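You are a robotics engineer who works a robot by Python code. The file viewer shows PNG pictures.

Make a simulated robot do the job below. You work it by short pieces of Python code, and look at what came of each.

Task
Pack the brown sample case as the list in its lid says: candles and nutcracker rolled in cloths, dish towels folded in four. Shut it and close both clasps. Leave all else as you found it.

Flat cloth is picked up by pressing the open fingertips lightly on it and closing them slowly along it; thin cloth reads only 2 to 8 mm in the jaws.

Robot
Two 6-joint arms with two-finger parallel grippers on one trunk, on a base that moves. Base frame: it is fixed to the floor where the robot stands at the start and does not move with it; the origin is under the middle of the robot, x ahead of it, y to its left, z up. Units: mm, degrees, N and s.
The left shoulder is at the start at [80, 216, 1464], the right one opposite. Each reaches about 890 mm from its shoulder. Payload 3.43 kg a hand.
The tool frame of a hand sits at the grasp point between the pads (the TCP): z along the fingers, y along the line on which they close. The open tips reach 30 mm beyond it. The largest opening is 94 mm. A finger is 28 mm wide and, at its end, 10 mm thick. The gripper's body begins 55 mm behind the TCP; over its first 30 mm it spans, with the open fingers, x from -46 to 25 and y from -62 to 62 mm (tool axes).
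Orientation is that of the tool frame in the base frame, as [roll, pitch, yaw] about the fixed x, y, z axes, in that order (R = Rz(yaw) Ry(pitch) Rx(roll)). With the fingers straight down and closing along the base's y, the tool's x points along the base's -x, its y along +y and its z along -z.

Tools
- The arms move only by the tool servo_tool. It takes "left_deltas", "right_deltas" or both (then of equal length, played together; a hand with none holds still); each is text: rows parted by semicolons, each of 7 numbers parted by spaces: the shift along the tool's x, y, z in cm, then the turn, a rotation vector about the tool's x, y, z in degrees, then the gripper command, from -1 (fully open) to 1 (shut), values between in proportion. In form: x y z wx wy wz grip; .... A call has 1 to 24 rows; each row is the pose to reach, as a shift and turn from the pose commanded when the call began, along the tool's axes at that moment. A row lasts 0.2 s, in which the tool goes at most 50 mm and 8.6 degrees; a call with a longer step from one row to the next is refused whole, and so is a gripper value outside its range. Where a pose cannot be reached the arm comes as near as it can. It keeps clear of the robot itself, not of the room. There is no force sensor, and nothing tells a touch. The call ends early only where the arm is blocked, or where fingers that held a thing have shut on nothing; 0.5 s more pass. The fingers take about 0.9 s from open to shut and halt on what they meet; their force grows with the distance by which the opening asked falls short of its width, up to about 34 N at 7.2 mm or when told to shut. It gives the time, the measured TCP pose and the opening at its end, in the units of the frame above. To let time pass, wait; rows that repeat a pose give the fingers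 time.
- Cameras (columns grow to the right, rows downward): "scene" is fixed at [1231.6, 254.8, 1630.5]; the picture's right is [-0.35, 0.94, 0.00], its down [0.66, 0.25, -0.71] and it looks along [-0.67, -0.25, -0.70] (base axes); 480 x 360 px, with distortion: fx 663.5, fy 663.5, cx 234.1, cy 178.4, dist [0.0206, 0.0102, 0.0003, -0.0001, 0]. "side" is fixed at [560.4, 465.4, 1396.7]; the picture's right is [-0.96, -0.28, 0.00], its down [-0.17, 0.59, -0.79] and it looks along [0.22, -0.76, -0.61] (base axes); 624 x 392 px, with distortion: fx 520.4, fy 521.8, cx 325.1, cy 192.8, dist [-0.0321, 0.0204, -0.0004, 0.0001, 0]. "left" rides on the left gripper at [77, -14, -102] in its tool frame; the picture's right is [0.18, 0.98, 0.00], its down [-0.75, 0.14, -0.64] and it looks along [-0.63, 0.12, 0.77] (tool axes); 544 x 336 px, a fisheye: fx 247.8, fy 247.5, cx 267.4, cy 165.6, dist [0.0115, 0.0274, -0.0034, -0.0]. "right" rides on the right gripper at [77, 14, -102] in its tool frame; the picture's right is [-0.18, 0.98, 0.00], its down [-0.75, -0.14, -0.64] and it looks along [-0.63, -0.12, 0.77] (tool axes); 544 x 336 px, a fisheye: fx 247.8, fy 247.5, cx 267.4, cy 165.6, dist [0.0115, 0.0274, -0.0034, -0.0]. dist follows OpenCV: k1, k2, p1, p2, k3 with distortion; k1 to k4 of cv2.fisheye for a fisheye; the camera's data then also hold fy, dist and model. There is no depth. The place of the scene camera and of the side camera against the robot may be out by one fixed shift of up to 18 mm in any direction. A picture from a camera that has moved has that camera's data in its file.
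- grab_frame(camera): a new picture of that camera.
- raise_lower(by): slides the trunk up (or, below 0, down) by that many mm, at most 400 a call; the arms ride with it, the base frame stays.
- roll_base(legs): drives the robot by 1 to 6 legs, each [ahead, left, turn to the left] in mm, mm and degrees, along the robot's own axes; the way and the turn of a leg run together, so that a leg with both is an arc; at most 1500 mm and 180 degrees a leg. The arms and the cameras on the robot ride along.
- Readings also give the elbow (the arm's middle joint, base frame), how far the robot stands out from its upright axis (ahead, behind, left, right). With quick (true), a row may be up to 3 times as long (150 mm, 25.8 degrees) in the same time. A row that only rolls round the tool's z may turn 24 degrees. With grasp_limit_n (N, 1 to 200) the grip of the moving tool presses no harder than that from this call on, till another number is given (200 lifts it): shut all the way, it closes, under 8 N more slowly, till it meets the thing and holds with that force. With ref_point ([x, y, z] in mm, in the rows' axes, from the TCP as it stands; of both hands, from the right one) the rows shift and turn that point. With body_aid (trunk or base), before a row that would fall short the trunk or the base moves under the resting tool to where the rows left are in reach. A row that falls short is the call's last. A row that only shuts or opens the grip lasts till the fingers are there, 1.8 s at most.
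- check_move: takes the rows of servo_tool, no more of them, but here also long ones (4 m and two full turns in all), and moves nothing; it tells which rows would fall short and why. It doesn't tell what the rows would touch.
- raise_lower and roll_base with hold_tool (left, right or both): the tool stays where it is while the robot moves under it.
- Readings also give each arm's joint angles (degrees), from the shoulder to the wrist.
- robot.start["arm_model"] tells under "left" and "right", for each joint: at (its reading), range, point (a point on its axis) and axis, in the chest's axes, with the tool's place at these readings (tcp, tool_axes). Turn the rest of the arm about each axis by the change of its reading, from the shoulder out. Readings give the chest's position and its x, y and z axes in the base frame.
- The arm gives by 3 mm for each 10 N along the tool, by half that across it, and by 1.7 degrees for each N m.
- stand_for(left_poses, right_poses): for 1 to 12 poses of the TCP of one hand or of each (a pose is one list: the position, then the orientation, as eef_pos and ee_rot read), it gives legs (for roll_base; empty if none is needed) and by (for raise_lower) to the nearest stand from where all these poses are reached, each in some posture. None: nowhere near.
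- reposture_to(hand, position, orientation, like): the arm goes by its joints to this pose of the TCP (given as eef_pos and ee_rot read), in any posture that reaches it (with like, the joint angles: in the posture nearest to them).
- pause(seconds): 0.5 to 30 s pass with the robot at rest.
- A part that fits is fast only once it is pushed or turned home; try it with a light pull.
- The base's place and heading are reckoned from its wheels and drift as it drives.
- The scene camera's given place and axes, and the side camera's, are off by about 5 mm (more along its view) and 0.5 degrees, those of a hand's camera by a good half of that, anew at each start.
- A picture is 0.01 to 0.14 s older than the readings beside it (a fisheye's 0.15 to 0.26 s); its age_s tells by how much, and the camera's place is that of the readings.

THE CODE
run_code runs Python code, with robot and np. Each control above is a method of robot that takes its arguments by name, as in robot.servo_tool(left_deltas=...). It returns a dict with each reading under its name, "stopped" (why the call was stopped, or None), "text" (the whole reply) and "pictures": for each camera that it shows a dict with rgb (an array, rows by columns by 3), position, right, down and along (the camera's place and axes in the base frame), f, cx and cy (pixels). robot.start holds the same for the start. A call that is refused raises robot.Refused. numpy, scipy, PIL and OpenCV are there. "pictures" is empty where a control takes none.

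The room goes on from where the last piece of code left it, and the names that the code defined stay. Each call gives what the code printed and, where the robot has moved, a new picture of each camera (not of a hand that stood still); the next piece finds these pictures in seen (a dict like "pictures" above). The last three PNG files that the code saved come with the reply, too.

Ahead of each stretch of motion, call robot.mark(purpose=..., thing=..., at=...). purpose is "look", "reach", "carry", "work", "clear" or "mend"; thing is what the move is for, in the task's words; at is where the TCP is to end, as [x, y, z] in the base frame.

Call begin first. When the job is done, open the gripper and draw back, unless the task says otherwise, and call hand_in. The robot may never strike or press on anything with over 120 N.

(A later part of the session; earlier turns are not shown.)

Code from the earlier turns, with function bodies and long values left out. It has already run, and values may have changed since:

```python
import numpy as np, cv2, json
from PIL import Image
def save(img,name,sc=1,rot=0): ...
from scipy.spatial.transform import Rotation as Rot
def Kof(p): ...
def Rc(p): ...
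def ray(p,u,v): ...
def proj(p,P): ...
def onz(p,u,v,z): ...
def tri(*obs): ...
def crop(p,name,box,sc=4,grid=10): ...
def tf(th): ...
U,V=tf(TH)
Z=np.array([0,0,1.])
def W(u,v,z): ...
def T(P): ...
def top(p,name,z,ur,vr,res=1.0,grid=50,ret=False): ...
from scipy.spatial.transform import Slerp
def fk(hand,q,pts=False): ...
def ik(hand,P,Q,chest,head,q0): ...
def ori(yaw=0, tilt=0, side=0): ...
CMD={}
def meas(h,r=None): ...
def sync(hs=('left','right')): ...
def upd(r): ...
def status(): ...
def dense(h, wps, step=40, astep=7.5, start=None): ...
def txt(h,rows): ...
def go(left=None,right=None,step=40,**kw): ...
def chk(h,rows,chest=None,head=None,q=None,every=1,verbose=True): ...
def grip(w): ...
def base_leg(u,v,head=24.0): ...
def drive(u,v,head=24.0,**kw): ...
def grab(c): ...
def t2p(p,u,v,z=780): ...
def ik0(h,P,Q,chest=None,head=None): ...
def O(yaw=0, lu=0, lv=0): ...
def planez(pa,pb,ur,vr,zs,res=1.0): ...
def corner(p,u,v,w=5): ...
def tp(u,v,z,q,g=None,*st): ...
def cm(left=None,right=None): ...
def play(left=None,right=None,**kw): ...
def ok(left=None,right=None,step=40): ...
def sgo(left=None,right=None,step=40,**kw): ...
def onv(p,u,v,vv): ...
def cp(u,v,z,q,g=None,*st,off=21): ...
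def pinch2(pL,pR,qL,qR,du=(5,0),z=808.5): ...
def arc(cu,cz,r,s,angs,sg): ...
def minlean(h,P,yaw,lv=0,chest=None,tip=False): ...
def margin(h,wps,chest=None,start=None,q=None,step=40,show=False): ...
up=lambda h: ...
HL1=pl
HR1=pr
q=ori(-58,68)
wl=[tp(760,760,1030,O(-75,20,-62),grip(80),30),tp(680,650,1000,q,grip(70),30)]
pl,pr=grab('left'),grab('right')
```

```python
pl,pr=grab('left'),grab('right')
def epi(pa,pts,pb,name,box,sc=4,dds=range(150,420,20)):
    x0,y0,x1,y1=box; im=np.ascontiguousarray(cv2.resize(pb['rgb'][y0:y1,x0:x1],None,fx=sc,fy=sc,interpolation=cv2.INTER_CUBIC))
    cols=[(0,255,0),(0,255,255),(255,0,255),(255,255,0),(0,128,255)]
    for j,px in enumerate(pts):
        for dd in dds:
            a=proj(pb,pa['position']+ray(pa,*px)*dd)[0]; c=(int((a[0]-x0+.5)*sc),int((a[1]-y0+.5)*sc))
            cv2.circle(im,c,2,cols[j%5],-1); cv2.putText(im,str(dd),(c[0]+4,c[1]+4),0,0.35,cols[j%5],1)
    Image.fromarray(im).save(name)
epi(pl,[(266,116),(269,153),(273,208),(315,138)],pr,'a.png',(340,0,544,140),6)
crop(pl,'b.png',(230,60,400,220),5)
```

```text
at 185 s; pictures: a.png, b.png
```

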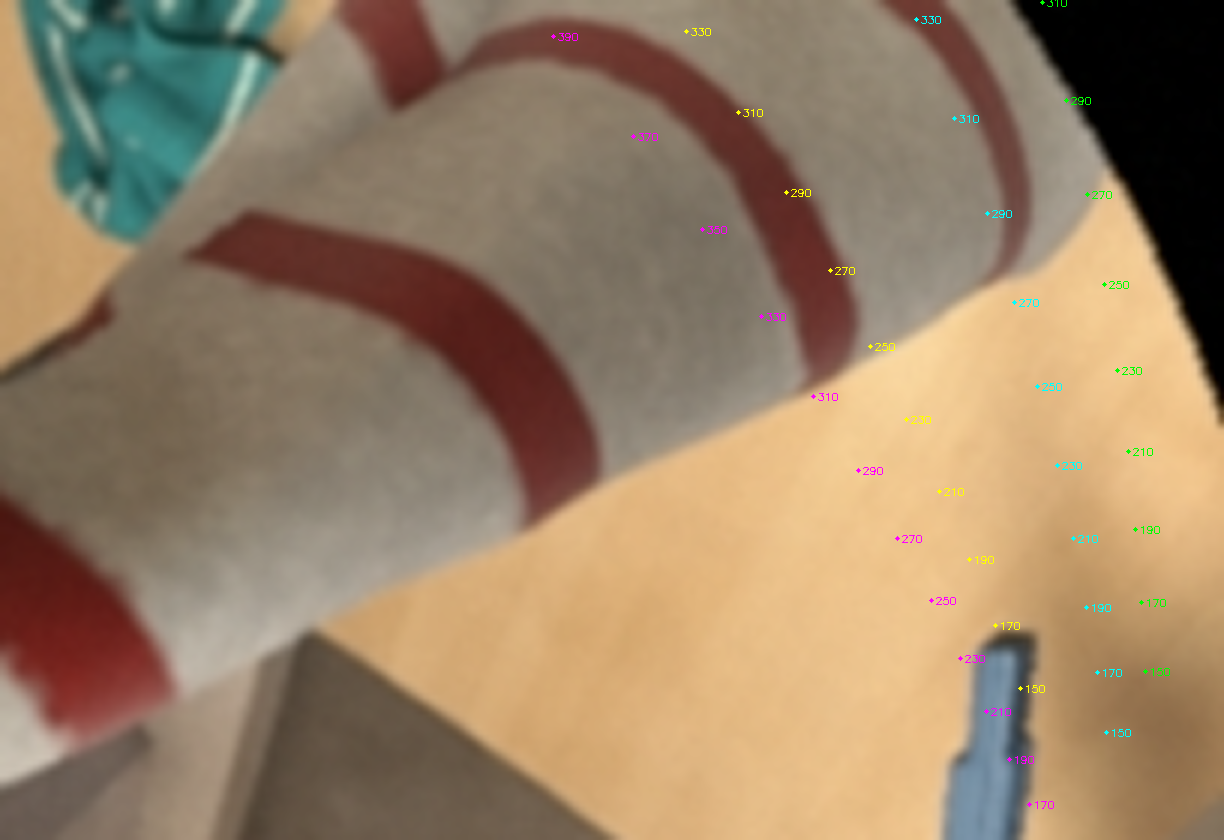

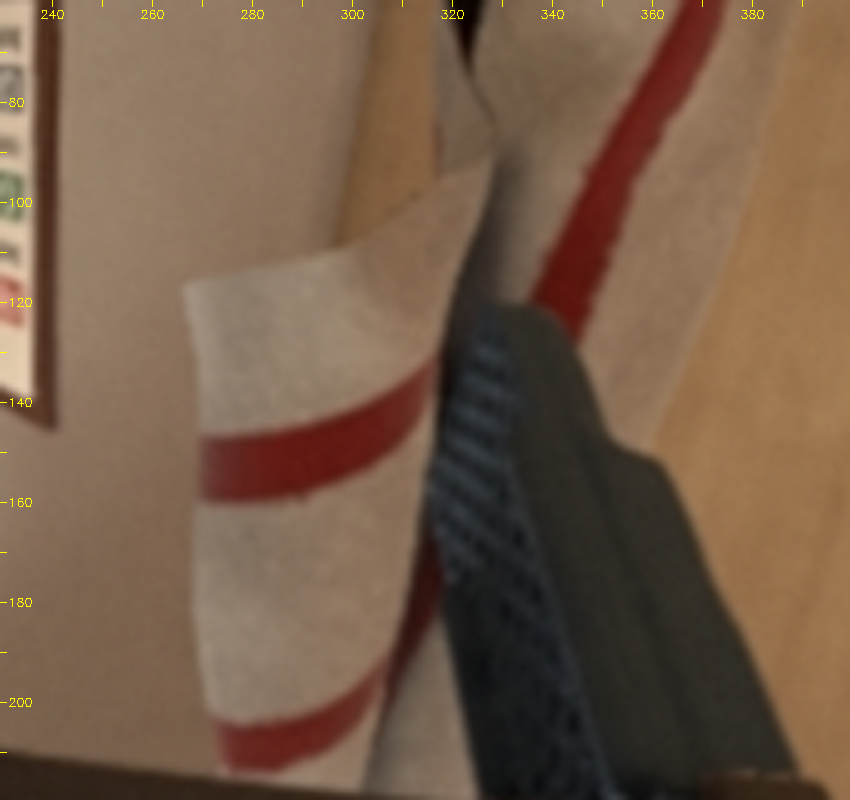

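```python
HL2=pl
for px in [(397,27),(385,80),(362,145),(383,8)]:
  for dd in (280,300,320,340,360):
    X=pl['position']+ray(pl,*px)*dd; print(px,dd,T(X).round(0),np.linalg.norm(T(X)-[850,540,1310]).round(),proj(HL1,X).round(0))
crop(pl,'a.png',(300,0,430,160),6); crop(HL1,'b.png',(200,0,310,160),6)
```

```text
(397, 27) 280 [822. 647. 884.] 441.0 [[210. -20.]]
(397, 27) 300 [839. 638. 877.] 444.0 [[222. -23.]]
(397, 27) 320 [855. 630. 870.] 449.0 [[234. -26.]]
(397, 27) 340 [872. 621. 863.] 455.0 [[244. -29.]]
(397, 27) 360 [889. 612. 856.] 461.0 [[255. -31.]]
(385, 80) 280 [833. 638. 940.] 383.0 [[225.  17.]]
(385, 80) 300 [850. 628. 937.] 383.0 [[238.  16.]]
(385, 80) 320 [867. 619. 934.] 384.0 [[250.  14.]]
(385, 80) 340 [885. 610. 932.] 386.0 [[261.  13.]]
(385, 80) 360 [902. 600. 929.] 389.0 [[272.  12.]]
(362, 145) 280 [ 828.  630. 1015.] 309.0 [[232.  71.]]
(362, 145) 300 [ 845.  620. 1017.] 303.0 [[245.  71.]]
(362, 145) 320 [ 863.  610. 1020.] 298.0 [[257.  72.]]
(362, 145) 340 [ 880.  600. 1023.] 295.0 [[268.  72.]]
(362, 145) 360 [ 897.  590. 1025.] 293.0 [[279.  73.]]
(383, 8) 280 [808. 636. 868.] 454.0 [[200. -23.]]
(383, 8) 300 [824. 626. 860.] 459.0 [[211. -27.]]
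(383, 8) 320 [840. 616. 852.] 464.0 [[222. -30.]]
(383, 8) 340 [855. 607. 844.] 471.0 [[232. -33.]]
(383, 8) 360 [871. 597. 836.] 478.0 [[241. -36.]]
at 185 s; pictures: a.png, b.png
```

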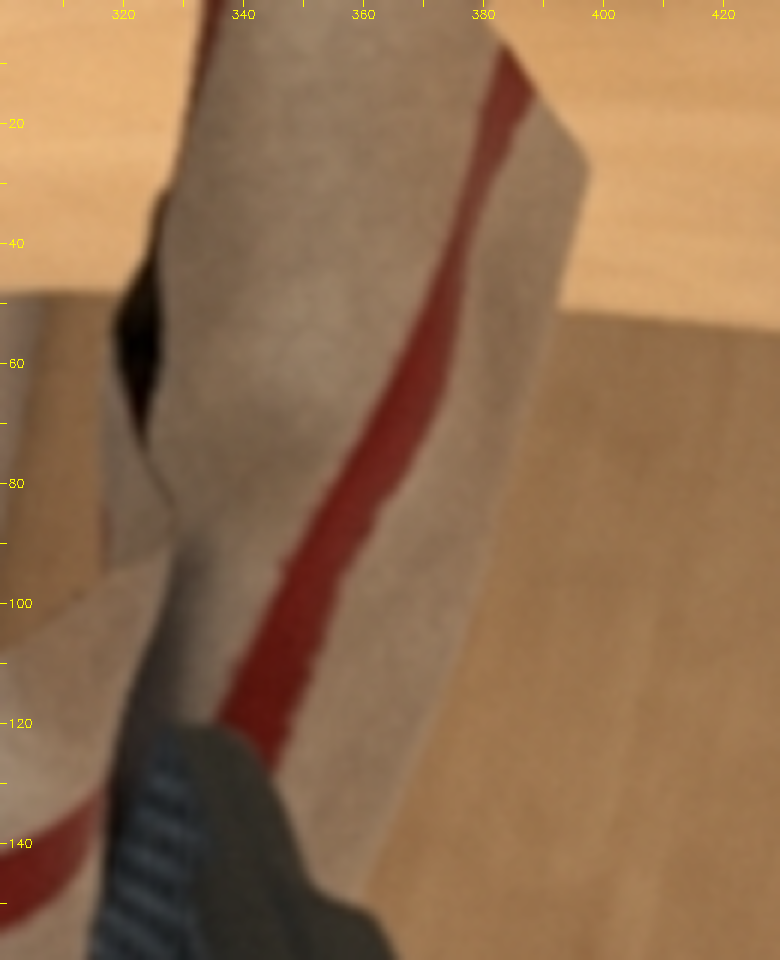

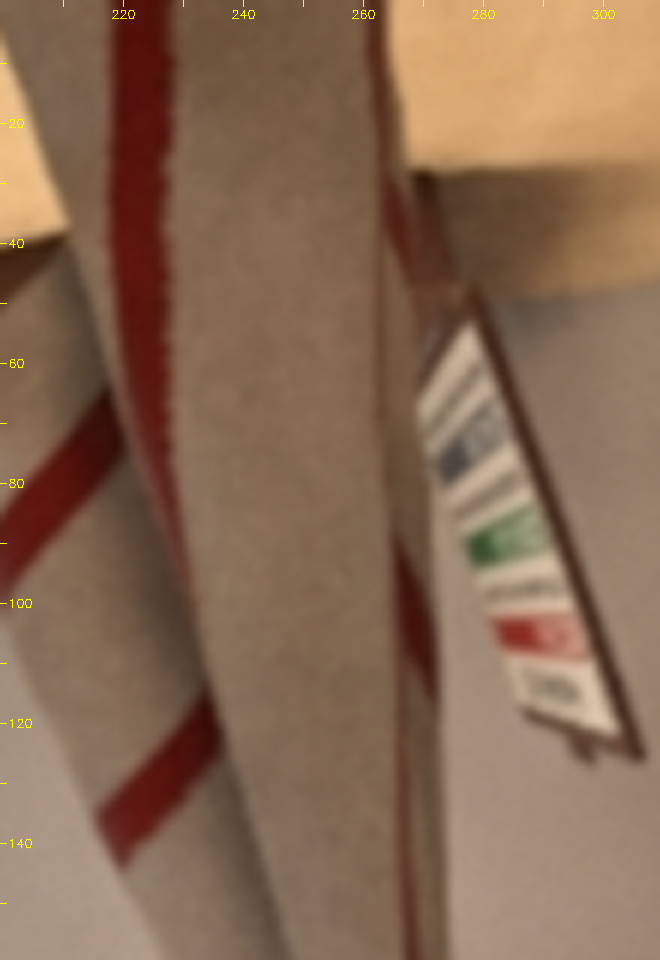

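```python
def rz(a): return Rot.from_euler('z',a,degrees=True).as_matrix()
def tilt_up(q,a):
    zt=q[:,2]; ax=np.cross(zt,Z); ax/=np.linalg.norm(ax); return Rot.from_rotvec(ax*np.radians(a)).as_matrix()@q
q0=CMD['right'][1]
for ang,tu,P in [(60,20,(820,520,1335)),(70,25,(800,520,1335)),(75,30,(780,520,1335)),(80,30,(760,500,1335))]:
    q1=tilt_up(rz(ang)@q0,tu); print(ang,q1[:,2]@U,q1[:,2]@V,q1[2,2],margin('right',[tp(*P,q1,1,30)]))
wl=[tp(720,760,960,ori(-70,68),grip(80),30),tp(840,760,920,ori(-90,66),grip(80),30)]
print(margin('left',wl))
```

```text
60 0.05883796931283485 0.9724988978834915 -0.22535302745367417 {'n': 9, 'err': np.float64(0.0), 'j4': (np.float64(111.0), np.float64(142.0)), 'j6': (np.float64(-109.5), np.float64(-99.0)), 'j5': (np.float64(28.9), np.float64(91.0)), 'j7': (np.float64(-118.8), np.float64(-84.9)), 'end': [17.0, 24.5, 0.0, 111.0, 91.0, -109.5, -118.8]}
70 -0.11274270608167708 0.9837713392360923 -0.13958164035074952 {'n': 10, 'err': np.float64(0.0), 'j4': (np.float64(105.3), np.float64(142.2)), 'j6': (np.float64(-113.5), np.float64(-98.6)), 'j5': (np.float64(29.5), np.float64(99.9)), 'j7': (np.float64(-121.9), np.float64(-84.8)), 'end': [16.5, 25.2, 0.0, 105.3, 99.9, -113.5, -121.9]}
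75 -0.1997345754380038 0.9784292273140388 -0.05274795268305677 {'n': 11, 'err': np.float64(0.0), 'j4': (np.float64(103.9), np.float64(142.4)), 'j6': (np.float64(-114.6), np.float64(-97.9)), 'j5': (np.float64(29.4), np.float64(106.1)), 'j7': (np.float64(-122.7), np.float64(-84.5)), 'end': [16.3, 23.4, 0.0, 103.9, 106.1, -114.6, -122.7]}
80 -0.2842502511095174 0.9572979934335611 -0.052747952683056785 {'n': 12, 'err': np.float64(25.9), 'j4': (np.float64(105.8), np.float64(142.7)), 'j6': (np.float64(-115.0), np.float64(-99.0)), 'j5': (np.float64(29.4), np.float64(110.3)), 'j7': (np.float64(-120.5), np.float64(-84.4)), 'end': [17.3, 22.2, 0.0, 105.8, 110.3, -115.0, -120.5]}
{'n': 10, 'err': np.float64(0.0), 'j4': (np.float64(40.0), np.float64(108.7)), 'j6': (np.float64(-93.1), np.float64(-60.5)), 'j5': (np.float64(62.0), np.float64(69.6)), 'j7': (np.float64(-119.4), np.float64(-87.1)), 'end': [16.0, 24.2, 0.0, 40.0, 62.0, -92.0, -119.4]}
at 185 s; pictures: none, as the robot has not moved
```

```python
q1=tilt_up(rz(66)@q0,27)
wr=[(None,None,None,-2),tp(770,520,1335,q1,1,-14)]
wl=[tp(720,760,965,ori(-75,68),grip(80),30),tp(790,770,930,ori(-90,68),grip(80),30)]
print(margin('right',wr),margin('left',wl))
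robot.mark(purpose='reach',thing='second corner of the white dish towel',at=wl[-1][0].round().tolist())
sgo(wl,wr); robot.pause(seconds=1.0); status()
pl,pr=grab('left'),grab('right'); HL3,HR3=pl,pr
save(pl['rgb'],'a.png',2.5,180); crop(pl,'b.png',(150,0,400,220),4)
```

```text
{'n': 16, 'err': np.float64(0.0), 'j4': (np.float64(114.0), np.float64(143.2)), 'j6': (np.float64(-110.4), np.float64(-97.9)), 'j5': (np.float64(18.1), np.float64(101.1)), 'j7': (np.float64(-119.1), np.float64(-81.0)), 'end': [18.8, 18.8, 0.0, 114.0, 101.1, -110.4, -119.1]} {'n': 8, 'err': np.float64(0.0), 'j4': (np.float64(57.0), np.float64(108.6)), 'j6': (np.float64(-98.8), np.float64(-62.1)), 'j5': (np.float64(62.8), np.float64(69.3)), 'j7': (np.float64(-115.2), np.float64(-87.3)), 'end': [19.6, 13.6, 0.0, 57.0, 62.8, -98.8, -115.2]}
left T [790.3 797.6 941.1] cmd [790.  797.4 941.1] rot err 0.2 w 81.1 q [19.1, 13.7, 0.0, 57.0, 62.8, -98.7, -115.3]
right T [ 769.7  489.8 1338.4] cmd [ 771.3  490.7 1338.1] rot err 0.1 w 2.2 q [19.6, 18.5, 0.0, 114.8, 101.5, -110.6, -118.6]
base T [318.2 646. ] head 22.9 chest z 1501.7 t 188.2 stopped None
at 191 s; pictures: scene, right, left, side, a.png, b.png
```

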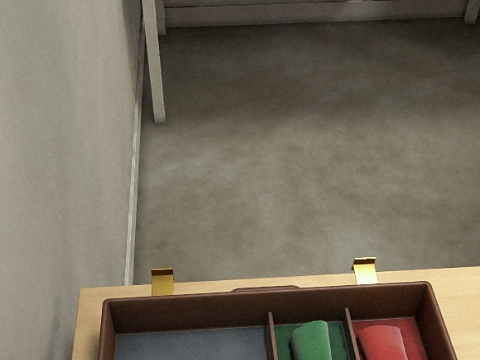

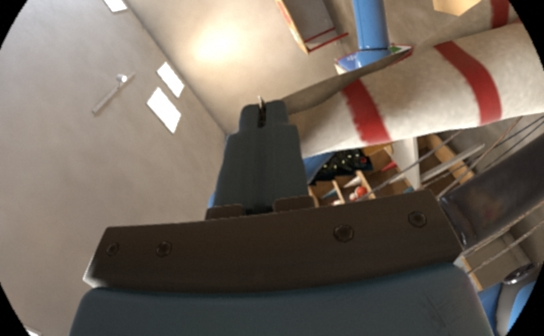

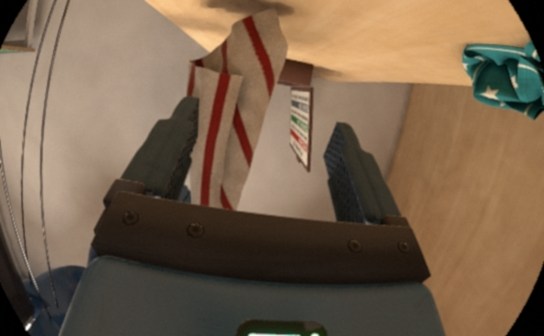

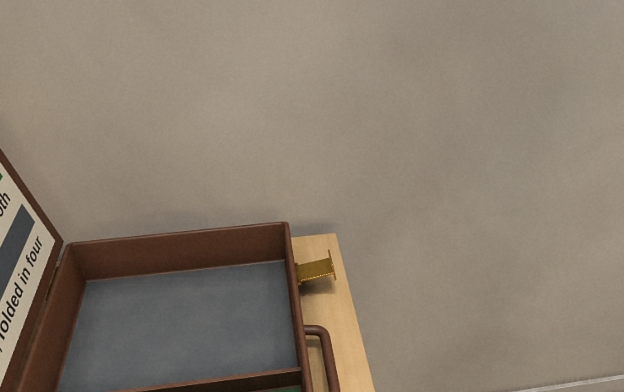

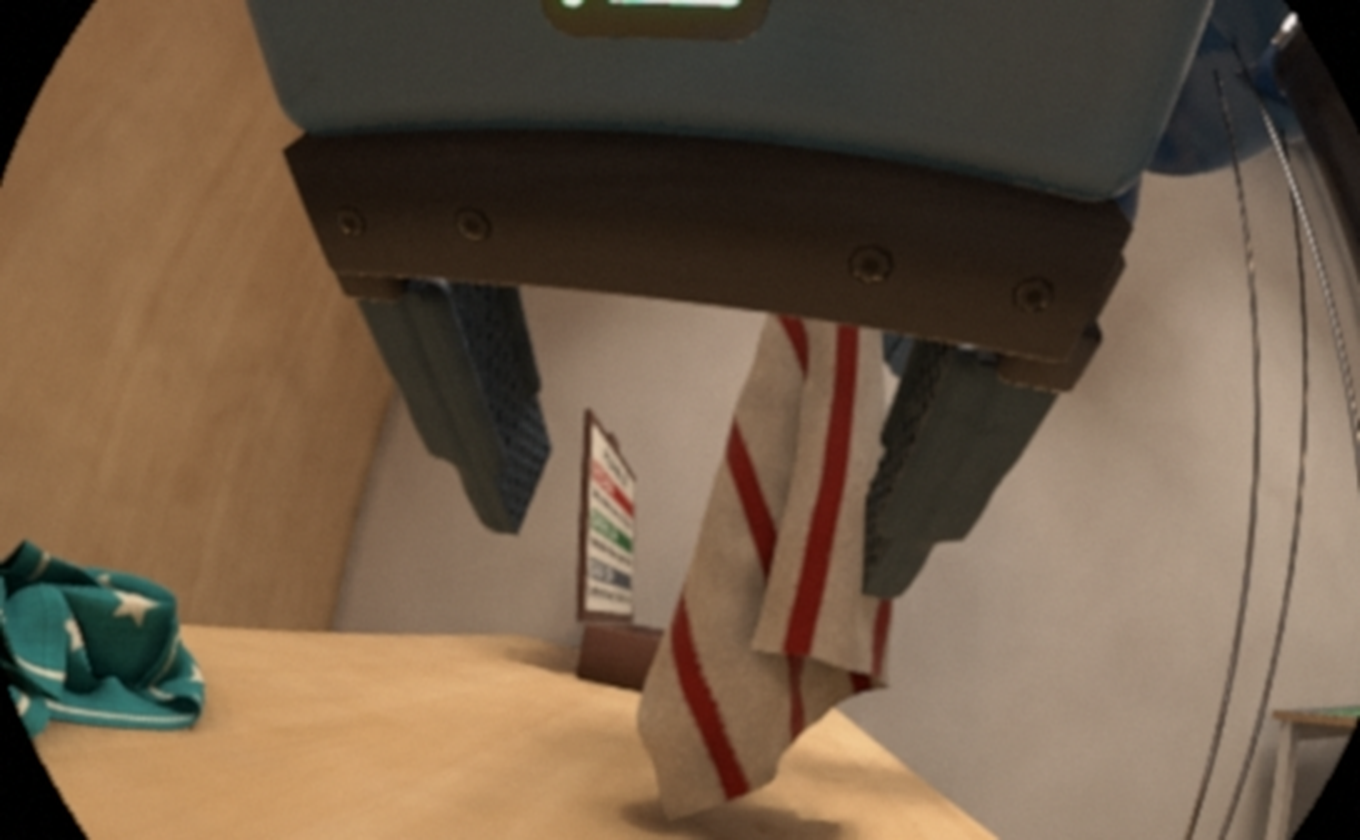

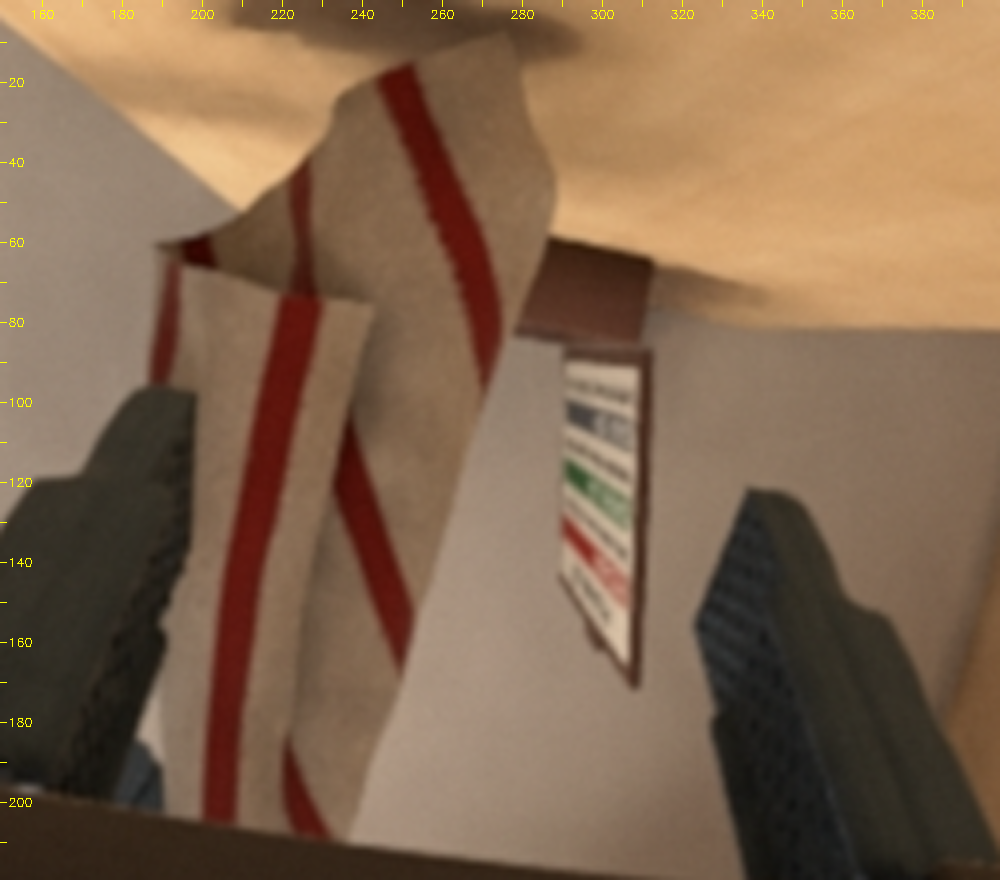

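```python
qa=CMD['right'][1]
wl=[tp(750,880,960,O(-90,8,-30),grip(50),30),tp(735,860,960,O(-90,4,-8),grip(34),30)]
qm=Slerp([0,1],Rot.from_matrix([qa,O(90,25,25)]))
wr=[(None,None,None,-3),tp(735,640,1328,qa,1,25),tp(730,590,1230,qm(0.5).as_matrix(),1,25),tp(725,490,1100,O(90,25,25),1,25)]
print(margin('right',wr),margin('left',wl))
robot.mark(purpose='carry',thing='white dish towel, lay it out on the table',at=W(725,250,880).round().tolist())
sgo(wl,wr)
upd(robot.raise_lower(by=-95)); sync()
sgo(right=[tp(725,350,905,O(90,8,15),1,25),tp(725,250,850,O(90,0,10),1,25)]); status()
pl,pr=grab('left'),grab('right')
top(pl,'a.png',790,(560,950),(300,900),0.5,25); top(pr,'b.png',790,(560,950),(200,800),0.5,25)
```

```text
{'n': 21, 'err': np.float64(0.0), 'j4': (np.float64(114.1), np.float64(139.8)), 'j6': (np.float64(-110.4), np.float64(-98.3)), 'j5': (np.float64(29.0), np.float64(101.1)), 'j7': (np.float64(-119.1), np.float64(-91.8)), 'end': [7.3, -11.8, 0.0, 137.0, 29.0, -102.4, -91.8]} {'n': 9, 'err': np.float64(0.0), 'j4': (np.float64(67.5), np.float64(111.8)), 'j6': (np.float64(-104.3), np.float64(-100.0)), 'j5': (np.float64(8.6), np.float64(57.8)), 'j7': (np.float64(-111.8), np.float64(-94.5)), 'end': [7.5, -5.5, 0.0, 111.8, 8.6, -103.1, -94.5]}
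left T [733.2 864.3 894.6] cmd [733.3 864.2 895.2] rot err 0.0 w 34.0 q [6.9, -5.2, 0.0, 111.7, 8.6, -103.1, -94.2]
right T [722.9 244.9 878.3] cmd [725.  244.9 879.1] rot err 0.5 w 2.2 q [33.0, 5.8, 0.0, 96.2, 8.7, -107.3, -121.0]
base T [318.2 646. ] head 22.9 chest z 1407.0 t 202.4 stopped None
at 202 s; pictures: scene, right, left, side, a.png, b.png
```

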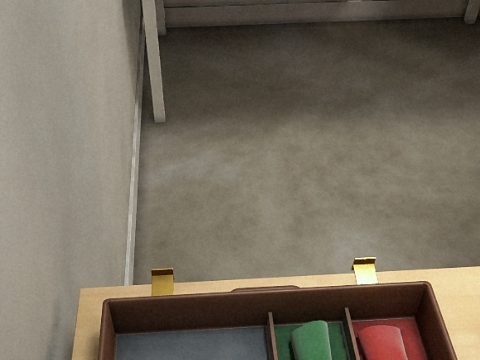

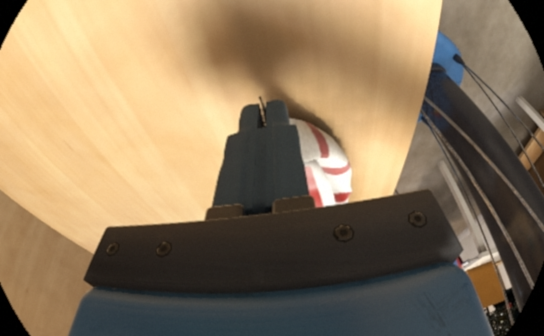

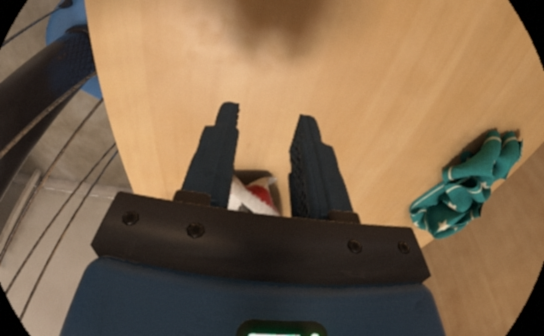

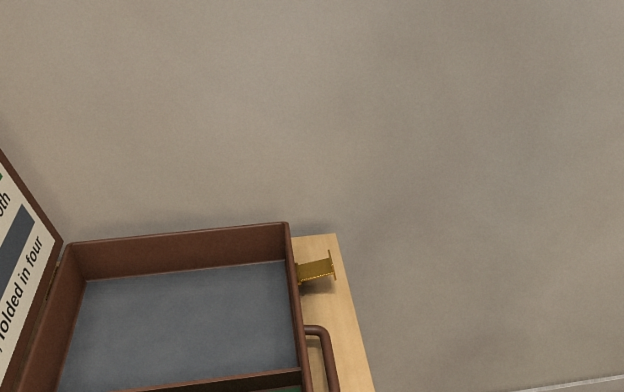

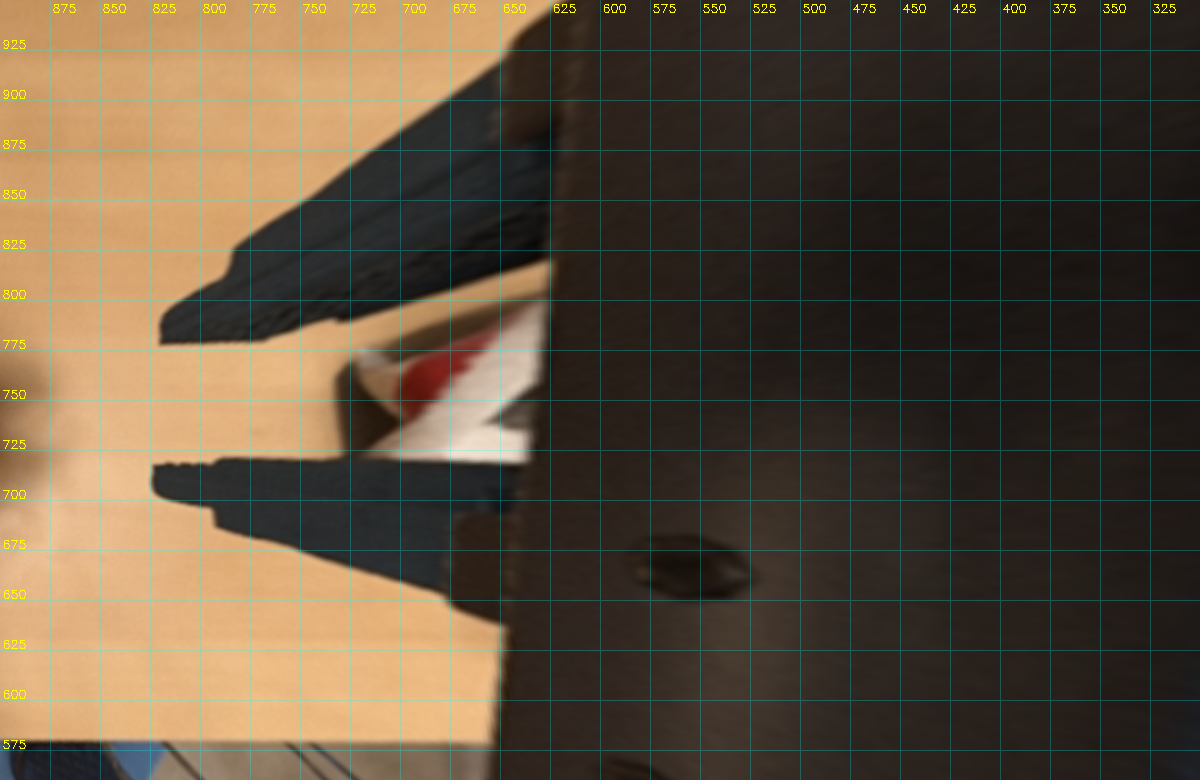

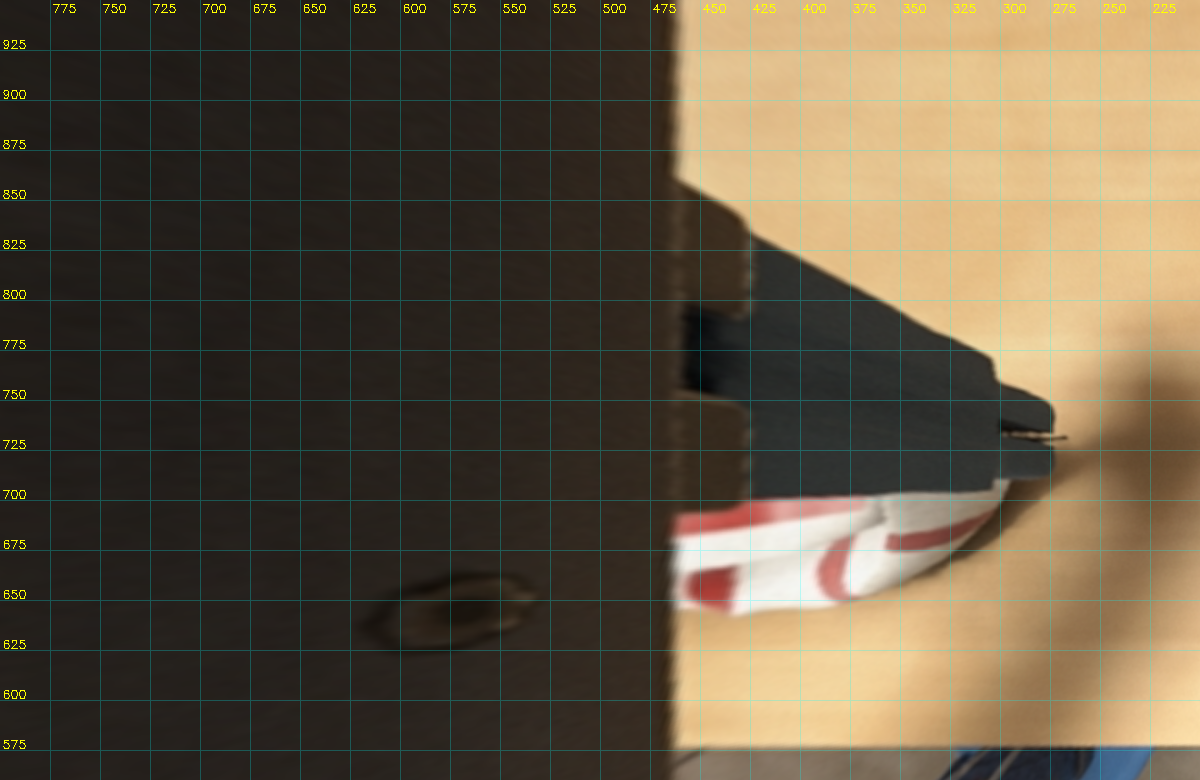

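```python
robot.mark(purpose='reach',thing='second corner of the white dish towel',at=W(735,690,970).round().tolist())
sgo(left=[(W(730,690,970),O(-90,8,0),-1,35)]); status()
pl=grab('left'); HL4=pl
top(pl,'a.png',795,(560,950),(300,800),0.42,25); crop(pl,'b.png',(150,0,400,220),4.5)
```

```text
left T [730.1 689.6 969. ] cmd [730. 690. 970.] rot err 0.3 w 94.0 q [-28.7, 2.3, 0.0, 117.6, -4.3, -113.1, -62.6]
right T [723.  245.3 878.3] cmd [725.  244.9 879.1] rot err 0.5 w 2.2 q [33.0, 5.8, 0.0, 96.3, 8.7, -107.4, -121.0]
base T [318.2 646. ] head 22.9 chest z 1407.0 t 204.2 stopped None
at 204 s; pictures: scene, left, side, a.png, b.png
```

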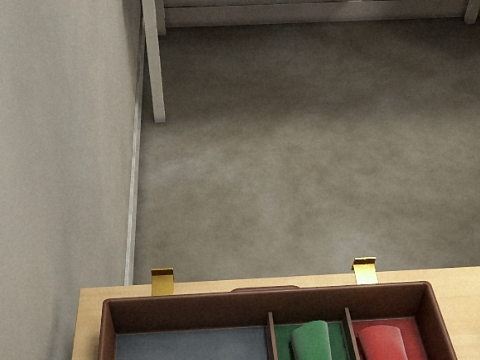

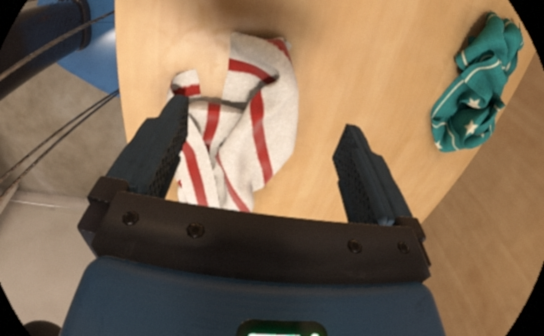

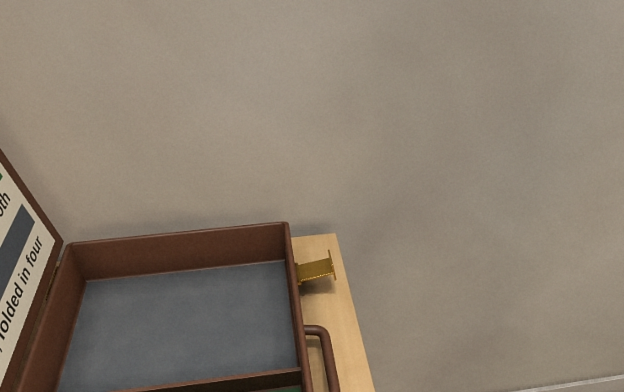

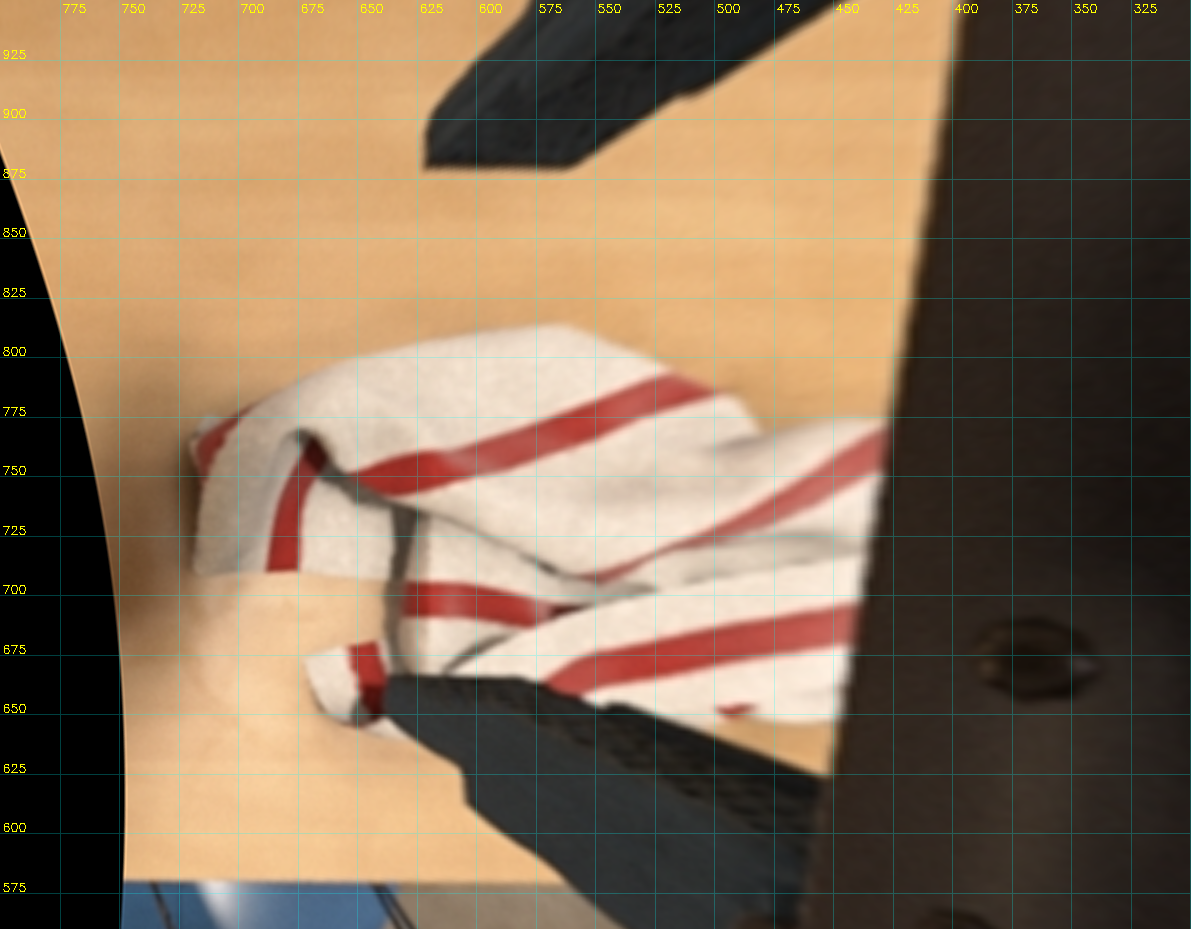

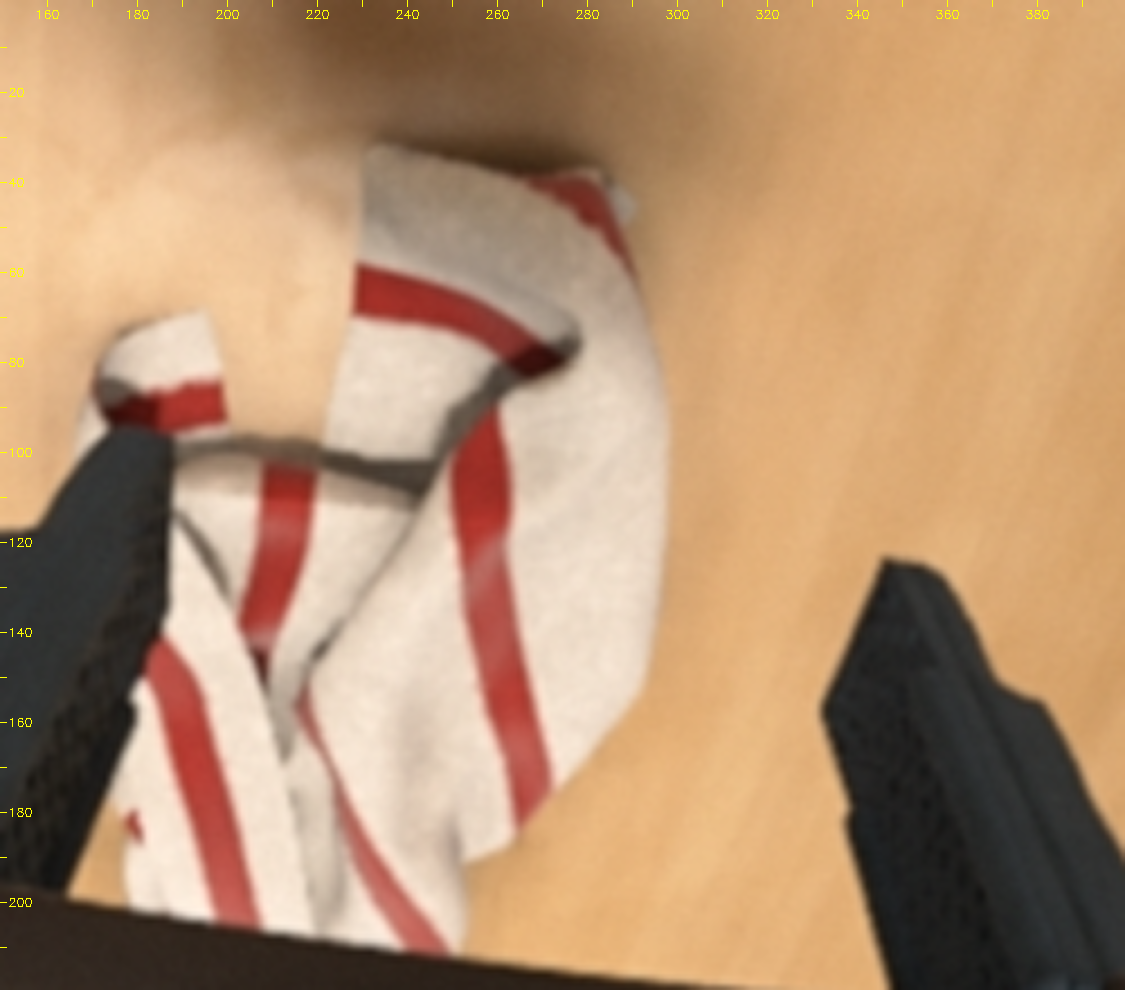

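```python
robot.mark(purpose='reach',thing='second corner of the white dish towel',at=W(662,660,865).round().tolist())
sgo(left=[(W(668,668,868),O(-128,0,0),grip(50),25)]); status()
pl=grab('left'); HL5=pl
top(pl,'a.png',785,(590,760),(580,750),0.2,25); crop(pl,'b.png',(150,0,400,220),4)
```

```text
left T [667.5 667.7 866.8] cmd [668. 668. 868.] rot err 0.4 w 49.9 q [-35.0, -4.4, 0.0, 106.3, -0.2, -102.0, -92.6]
right T [722.9 245.2 878.3] cmd [725.  244.9 879.1] rot err 0.5 w 2.2 q [33.0, 5.8, 0.0, 96.3, 8.7, -107.4, -121.0]
base T [318.2 646. ] head 22.9 chest z 1407.0 t 205.7 stopped None
at 206 s; pictures: scene, left, side, a.png, b.png
```

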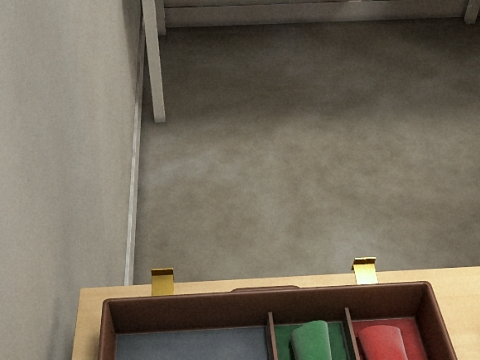

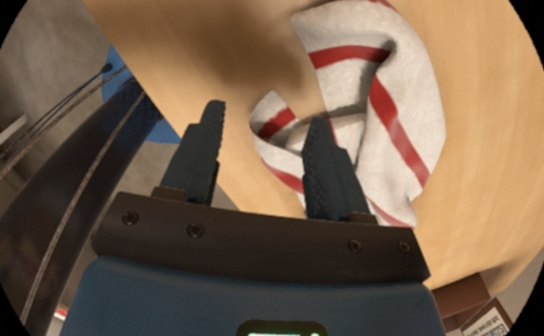

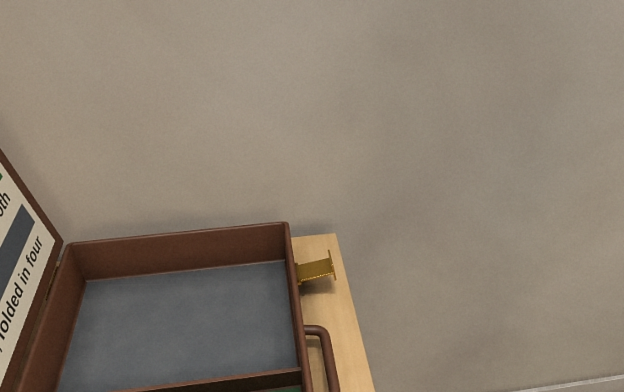

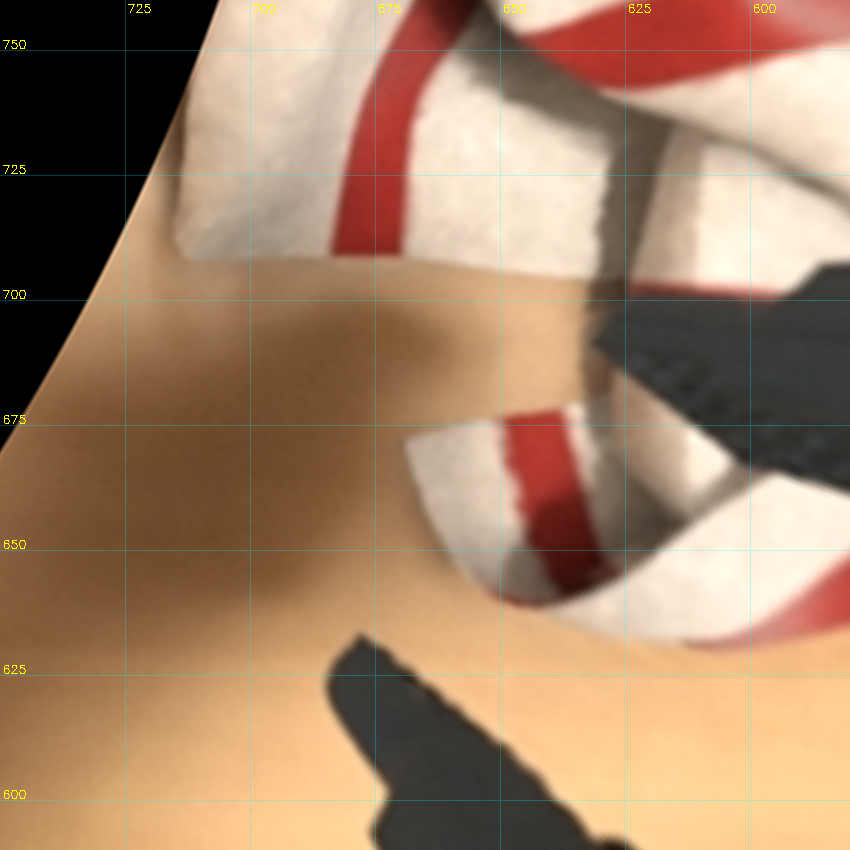

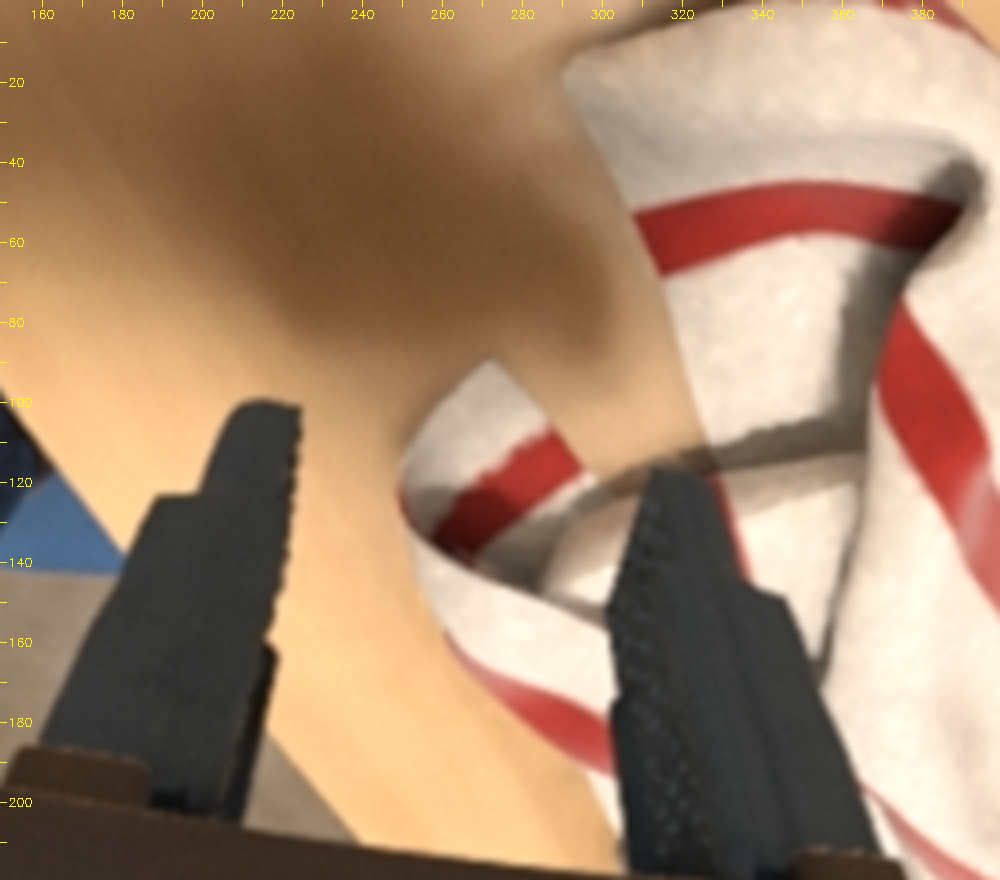

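```python
X,e=tri((HL4,195,69),(HL5,272,89)); print(T(X),e)
robot.mark(purpose='work',thing='white dish towel, pinch the second corner',at=W(664,654,809).round().tolist())
qq=O(-118)
sgo(left=[(W(665,657,835),qq,grip(28),15),(None,None,None,-1),(W(664.5,654.5,817),None,None,10),(W(664.5,654.5,808.3),None,None,5),(None,None,None,-1)],grasp_limit_n=200)
pa=grab('left')
go(left=[(None,None,1,-5),(None,None,1,-1)]); status()
pb=grab('left')
Image.fromarray(np.hstack([cv2.resize(p['rgb'][40:220,180:380],None,fx=3.2,fy=3.2,interpolation=cv2.INTER_CUBIC) for p in(pa,pb)])).save('a.png')
```

```text
[672.45580853 670.01327268 787.6       ] [[-0.1, -0.3], [0.3, 0.3]]
left T [665.6 653.4 811.6] cmd [664.5 654.5 808.3] rot err 0.1 w 1.9 q [-37.1, -3.4, 0.0, 95.3, 0.0, -91.8, -80.3]
right T [722.4 245.  878.5] cmd [725.  244.9 879.1] rot err 0.5 w 2.2 q [33.0, 5.8, 0.0, 96.3, 8.7, -107.3, -121.0]
base T [318.2 646. ] head 22.9 chest z 1407.0 t 210.5 stopped None
at 211 s; pictures: scene, left, side, a.png
```

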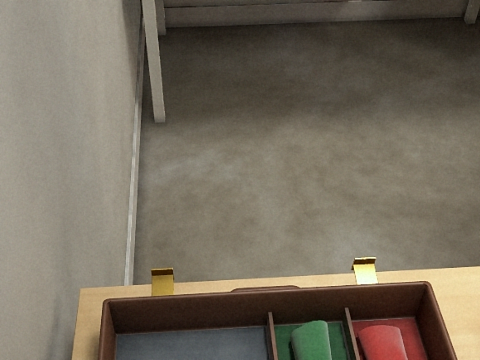

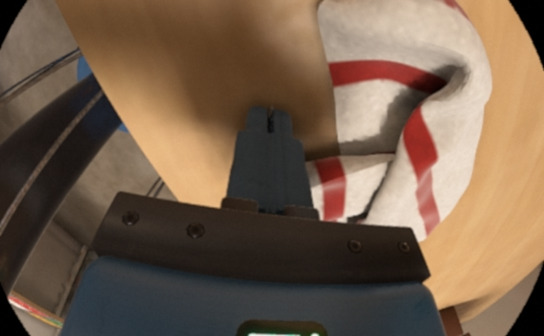

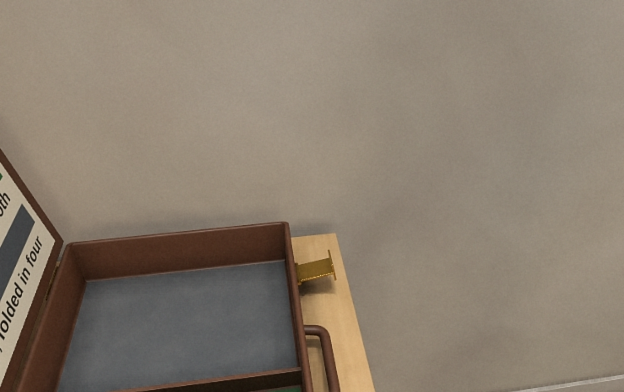

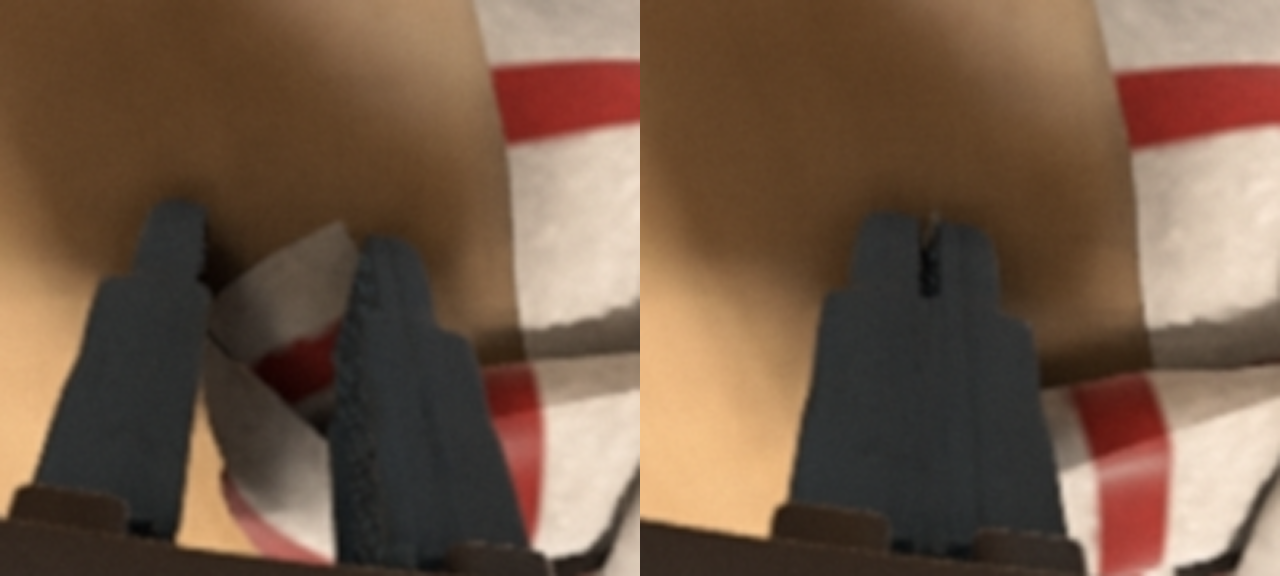

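```python
wl=[tp(668,665,830,O(-112,2,-2),1,-3),tp(720,740,980,O(-95,20,-15),1,-6),tp(800,830,1165,O(-90,45,-25),1,-7)]
wr=[tp(725,262,865,O(90,2,10),1,-3),tp(745,340,985,O(90,20,15),1,-6),tp(800,430,1165,O(90,45,25),1,-7)]
print(margin('left',wl),margin('right',wr))
robot.mark(purpose='carry',thing='white dish towel, spread it',at=wr[-1][0].round().tolist())
sgo(wl,wr); robot.pause(seconds=0.8); status()
pl,pr=grab('left'),grab('right')
save(pl['rgb'],'a.png',2); save(pr['rgb'],'b.png',2)
```

```text
{'n': 16, 'err': np.float64(0.0), 'j4': (np.float64(99.1), np.float64(146.0)), 'j6': (np.float64(-109.7), np.float64(-93.5)), 'j5': (np.float64(0.2), np.float64(38.3)), 'j7': (np.float64(-89.7), np.float64(-76.4)), 'end': [17.3, 6.4, 0.0, 145.9, 38.3, -109.7, -89.2]} {'n': 16, 'err': np.float64(0.0), 'j4': (np.float64(97.2), np.float64(143.2)), 'j6': (np.float64(-113.4), np.float64(-107.7)), 'j5': (np.float64(9.2), np.float64(41.4)), 'j7': (np.float64(-120.6), np.float64(-91.3)), 'end': [19.3, 8.3, 0.0, 143.2, 41.4, -110.3, -91.3]}
left T [ 781.1  842.1 1182.9] cmd [ 781.1  842.5 1183.9] rot err 0.2 w 1.9 q [16.5, 6.4, 0.0, 145.8, 37.9, -109.5, -89.2]
right T [ 780.6  416.4 1183.5] cmd [ 781.1  417.5 1183.9] rot err 0.3 w 2.2 q [20.3, 8.1, 0.0, 143.6, 41.7, -110.7, -91.1]
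base T [318.2 646. ] head 22.9 chest z 1407.0 t 214.3 stopped None
at 217 s; pictures: scene, right, left, side, a.png, b.png
```

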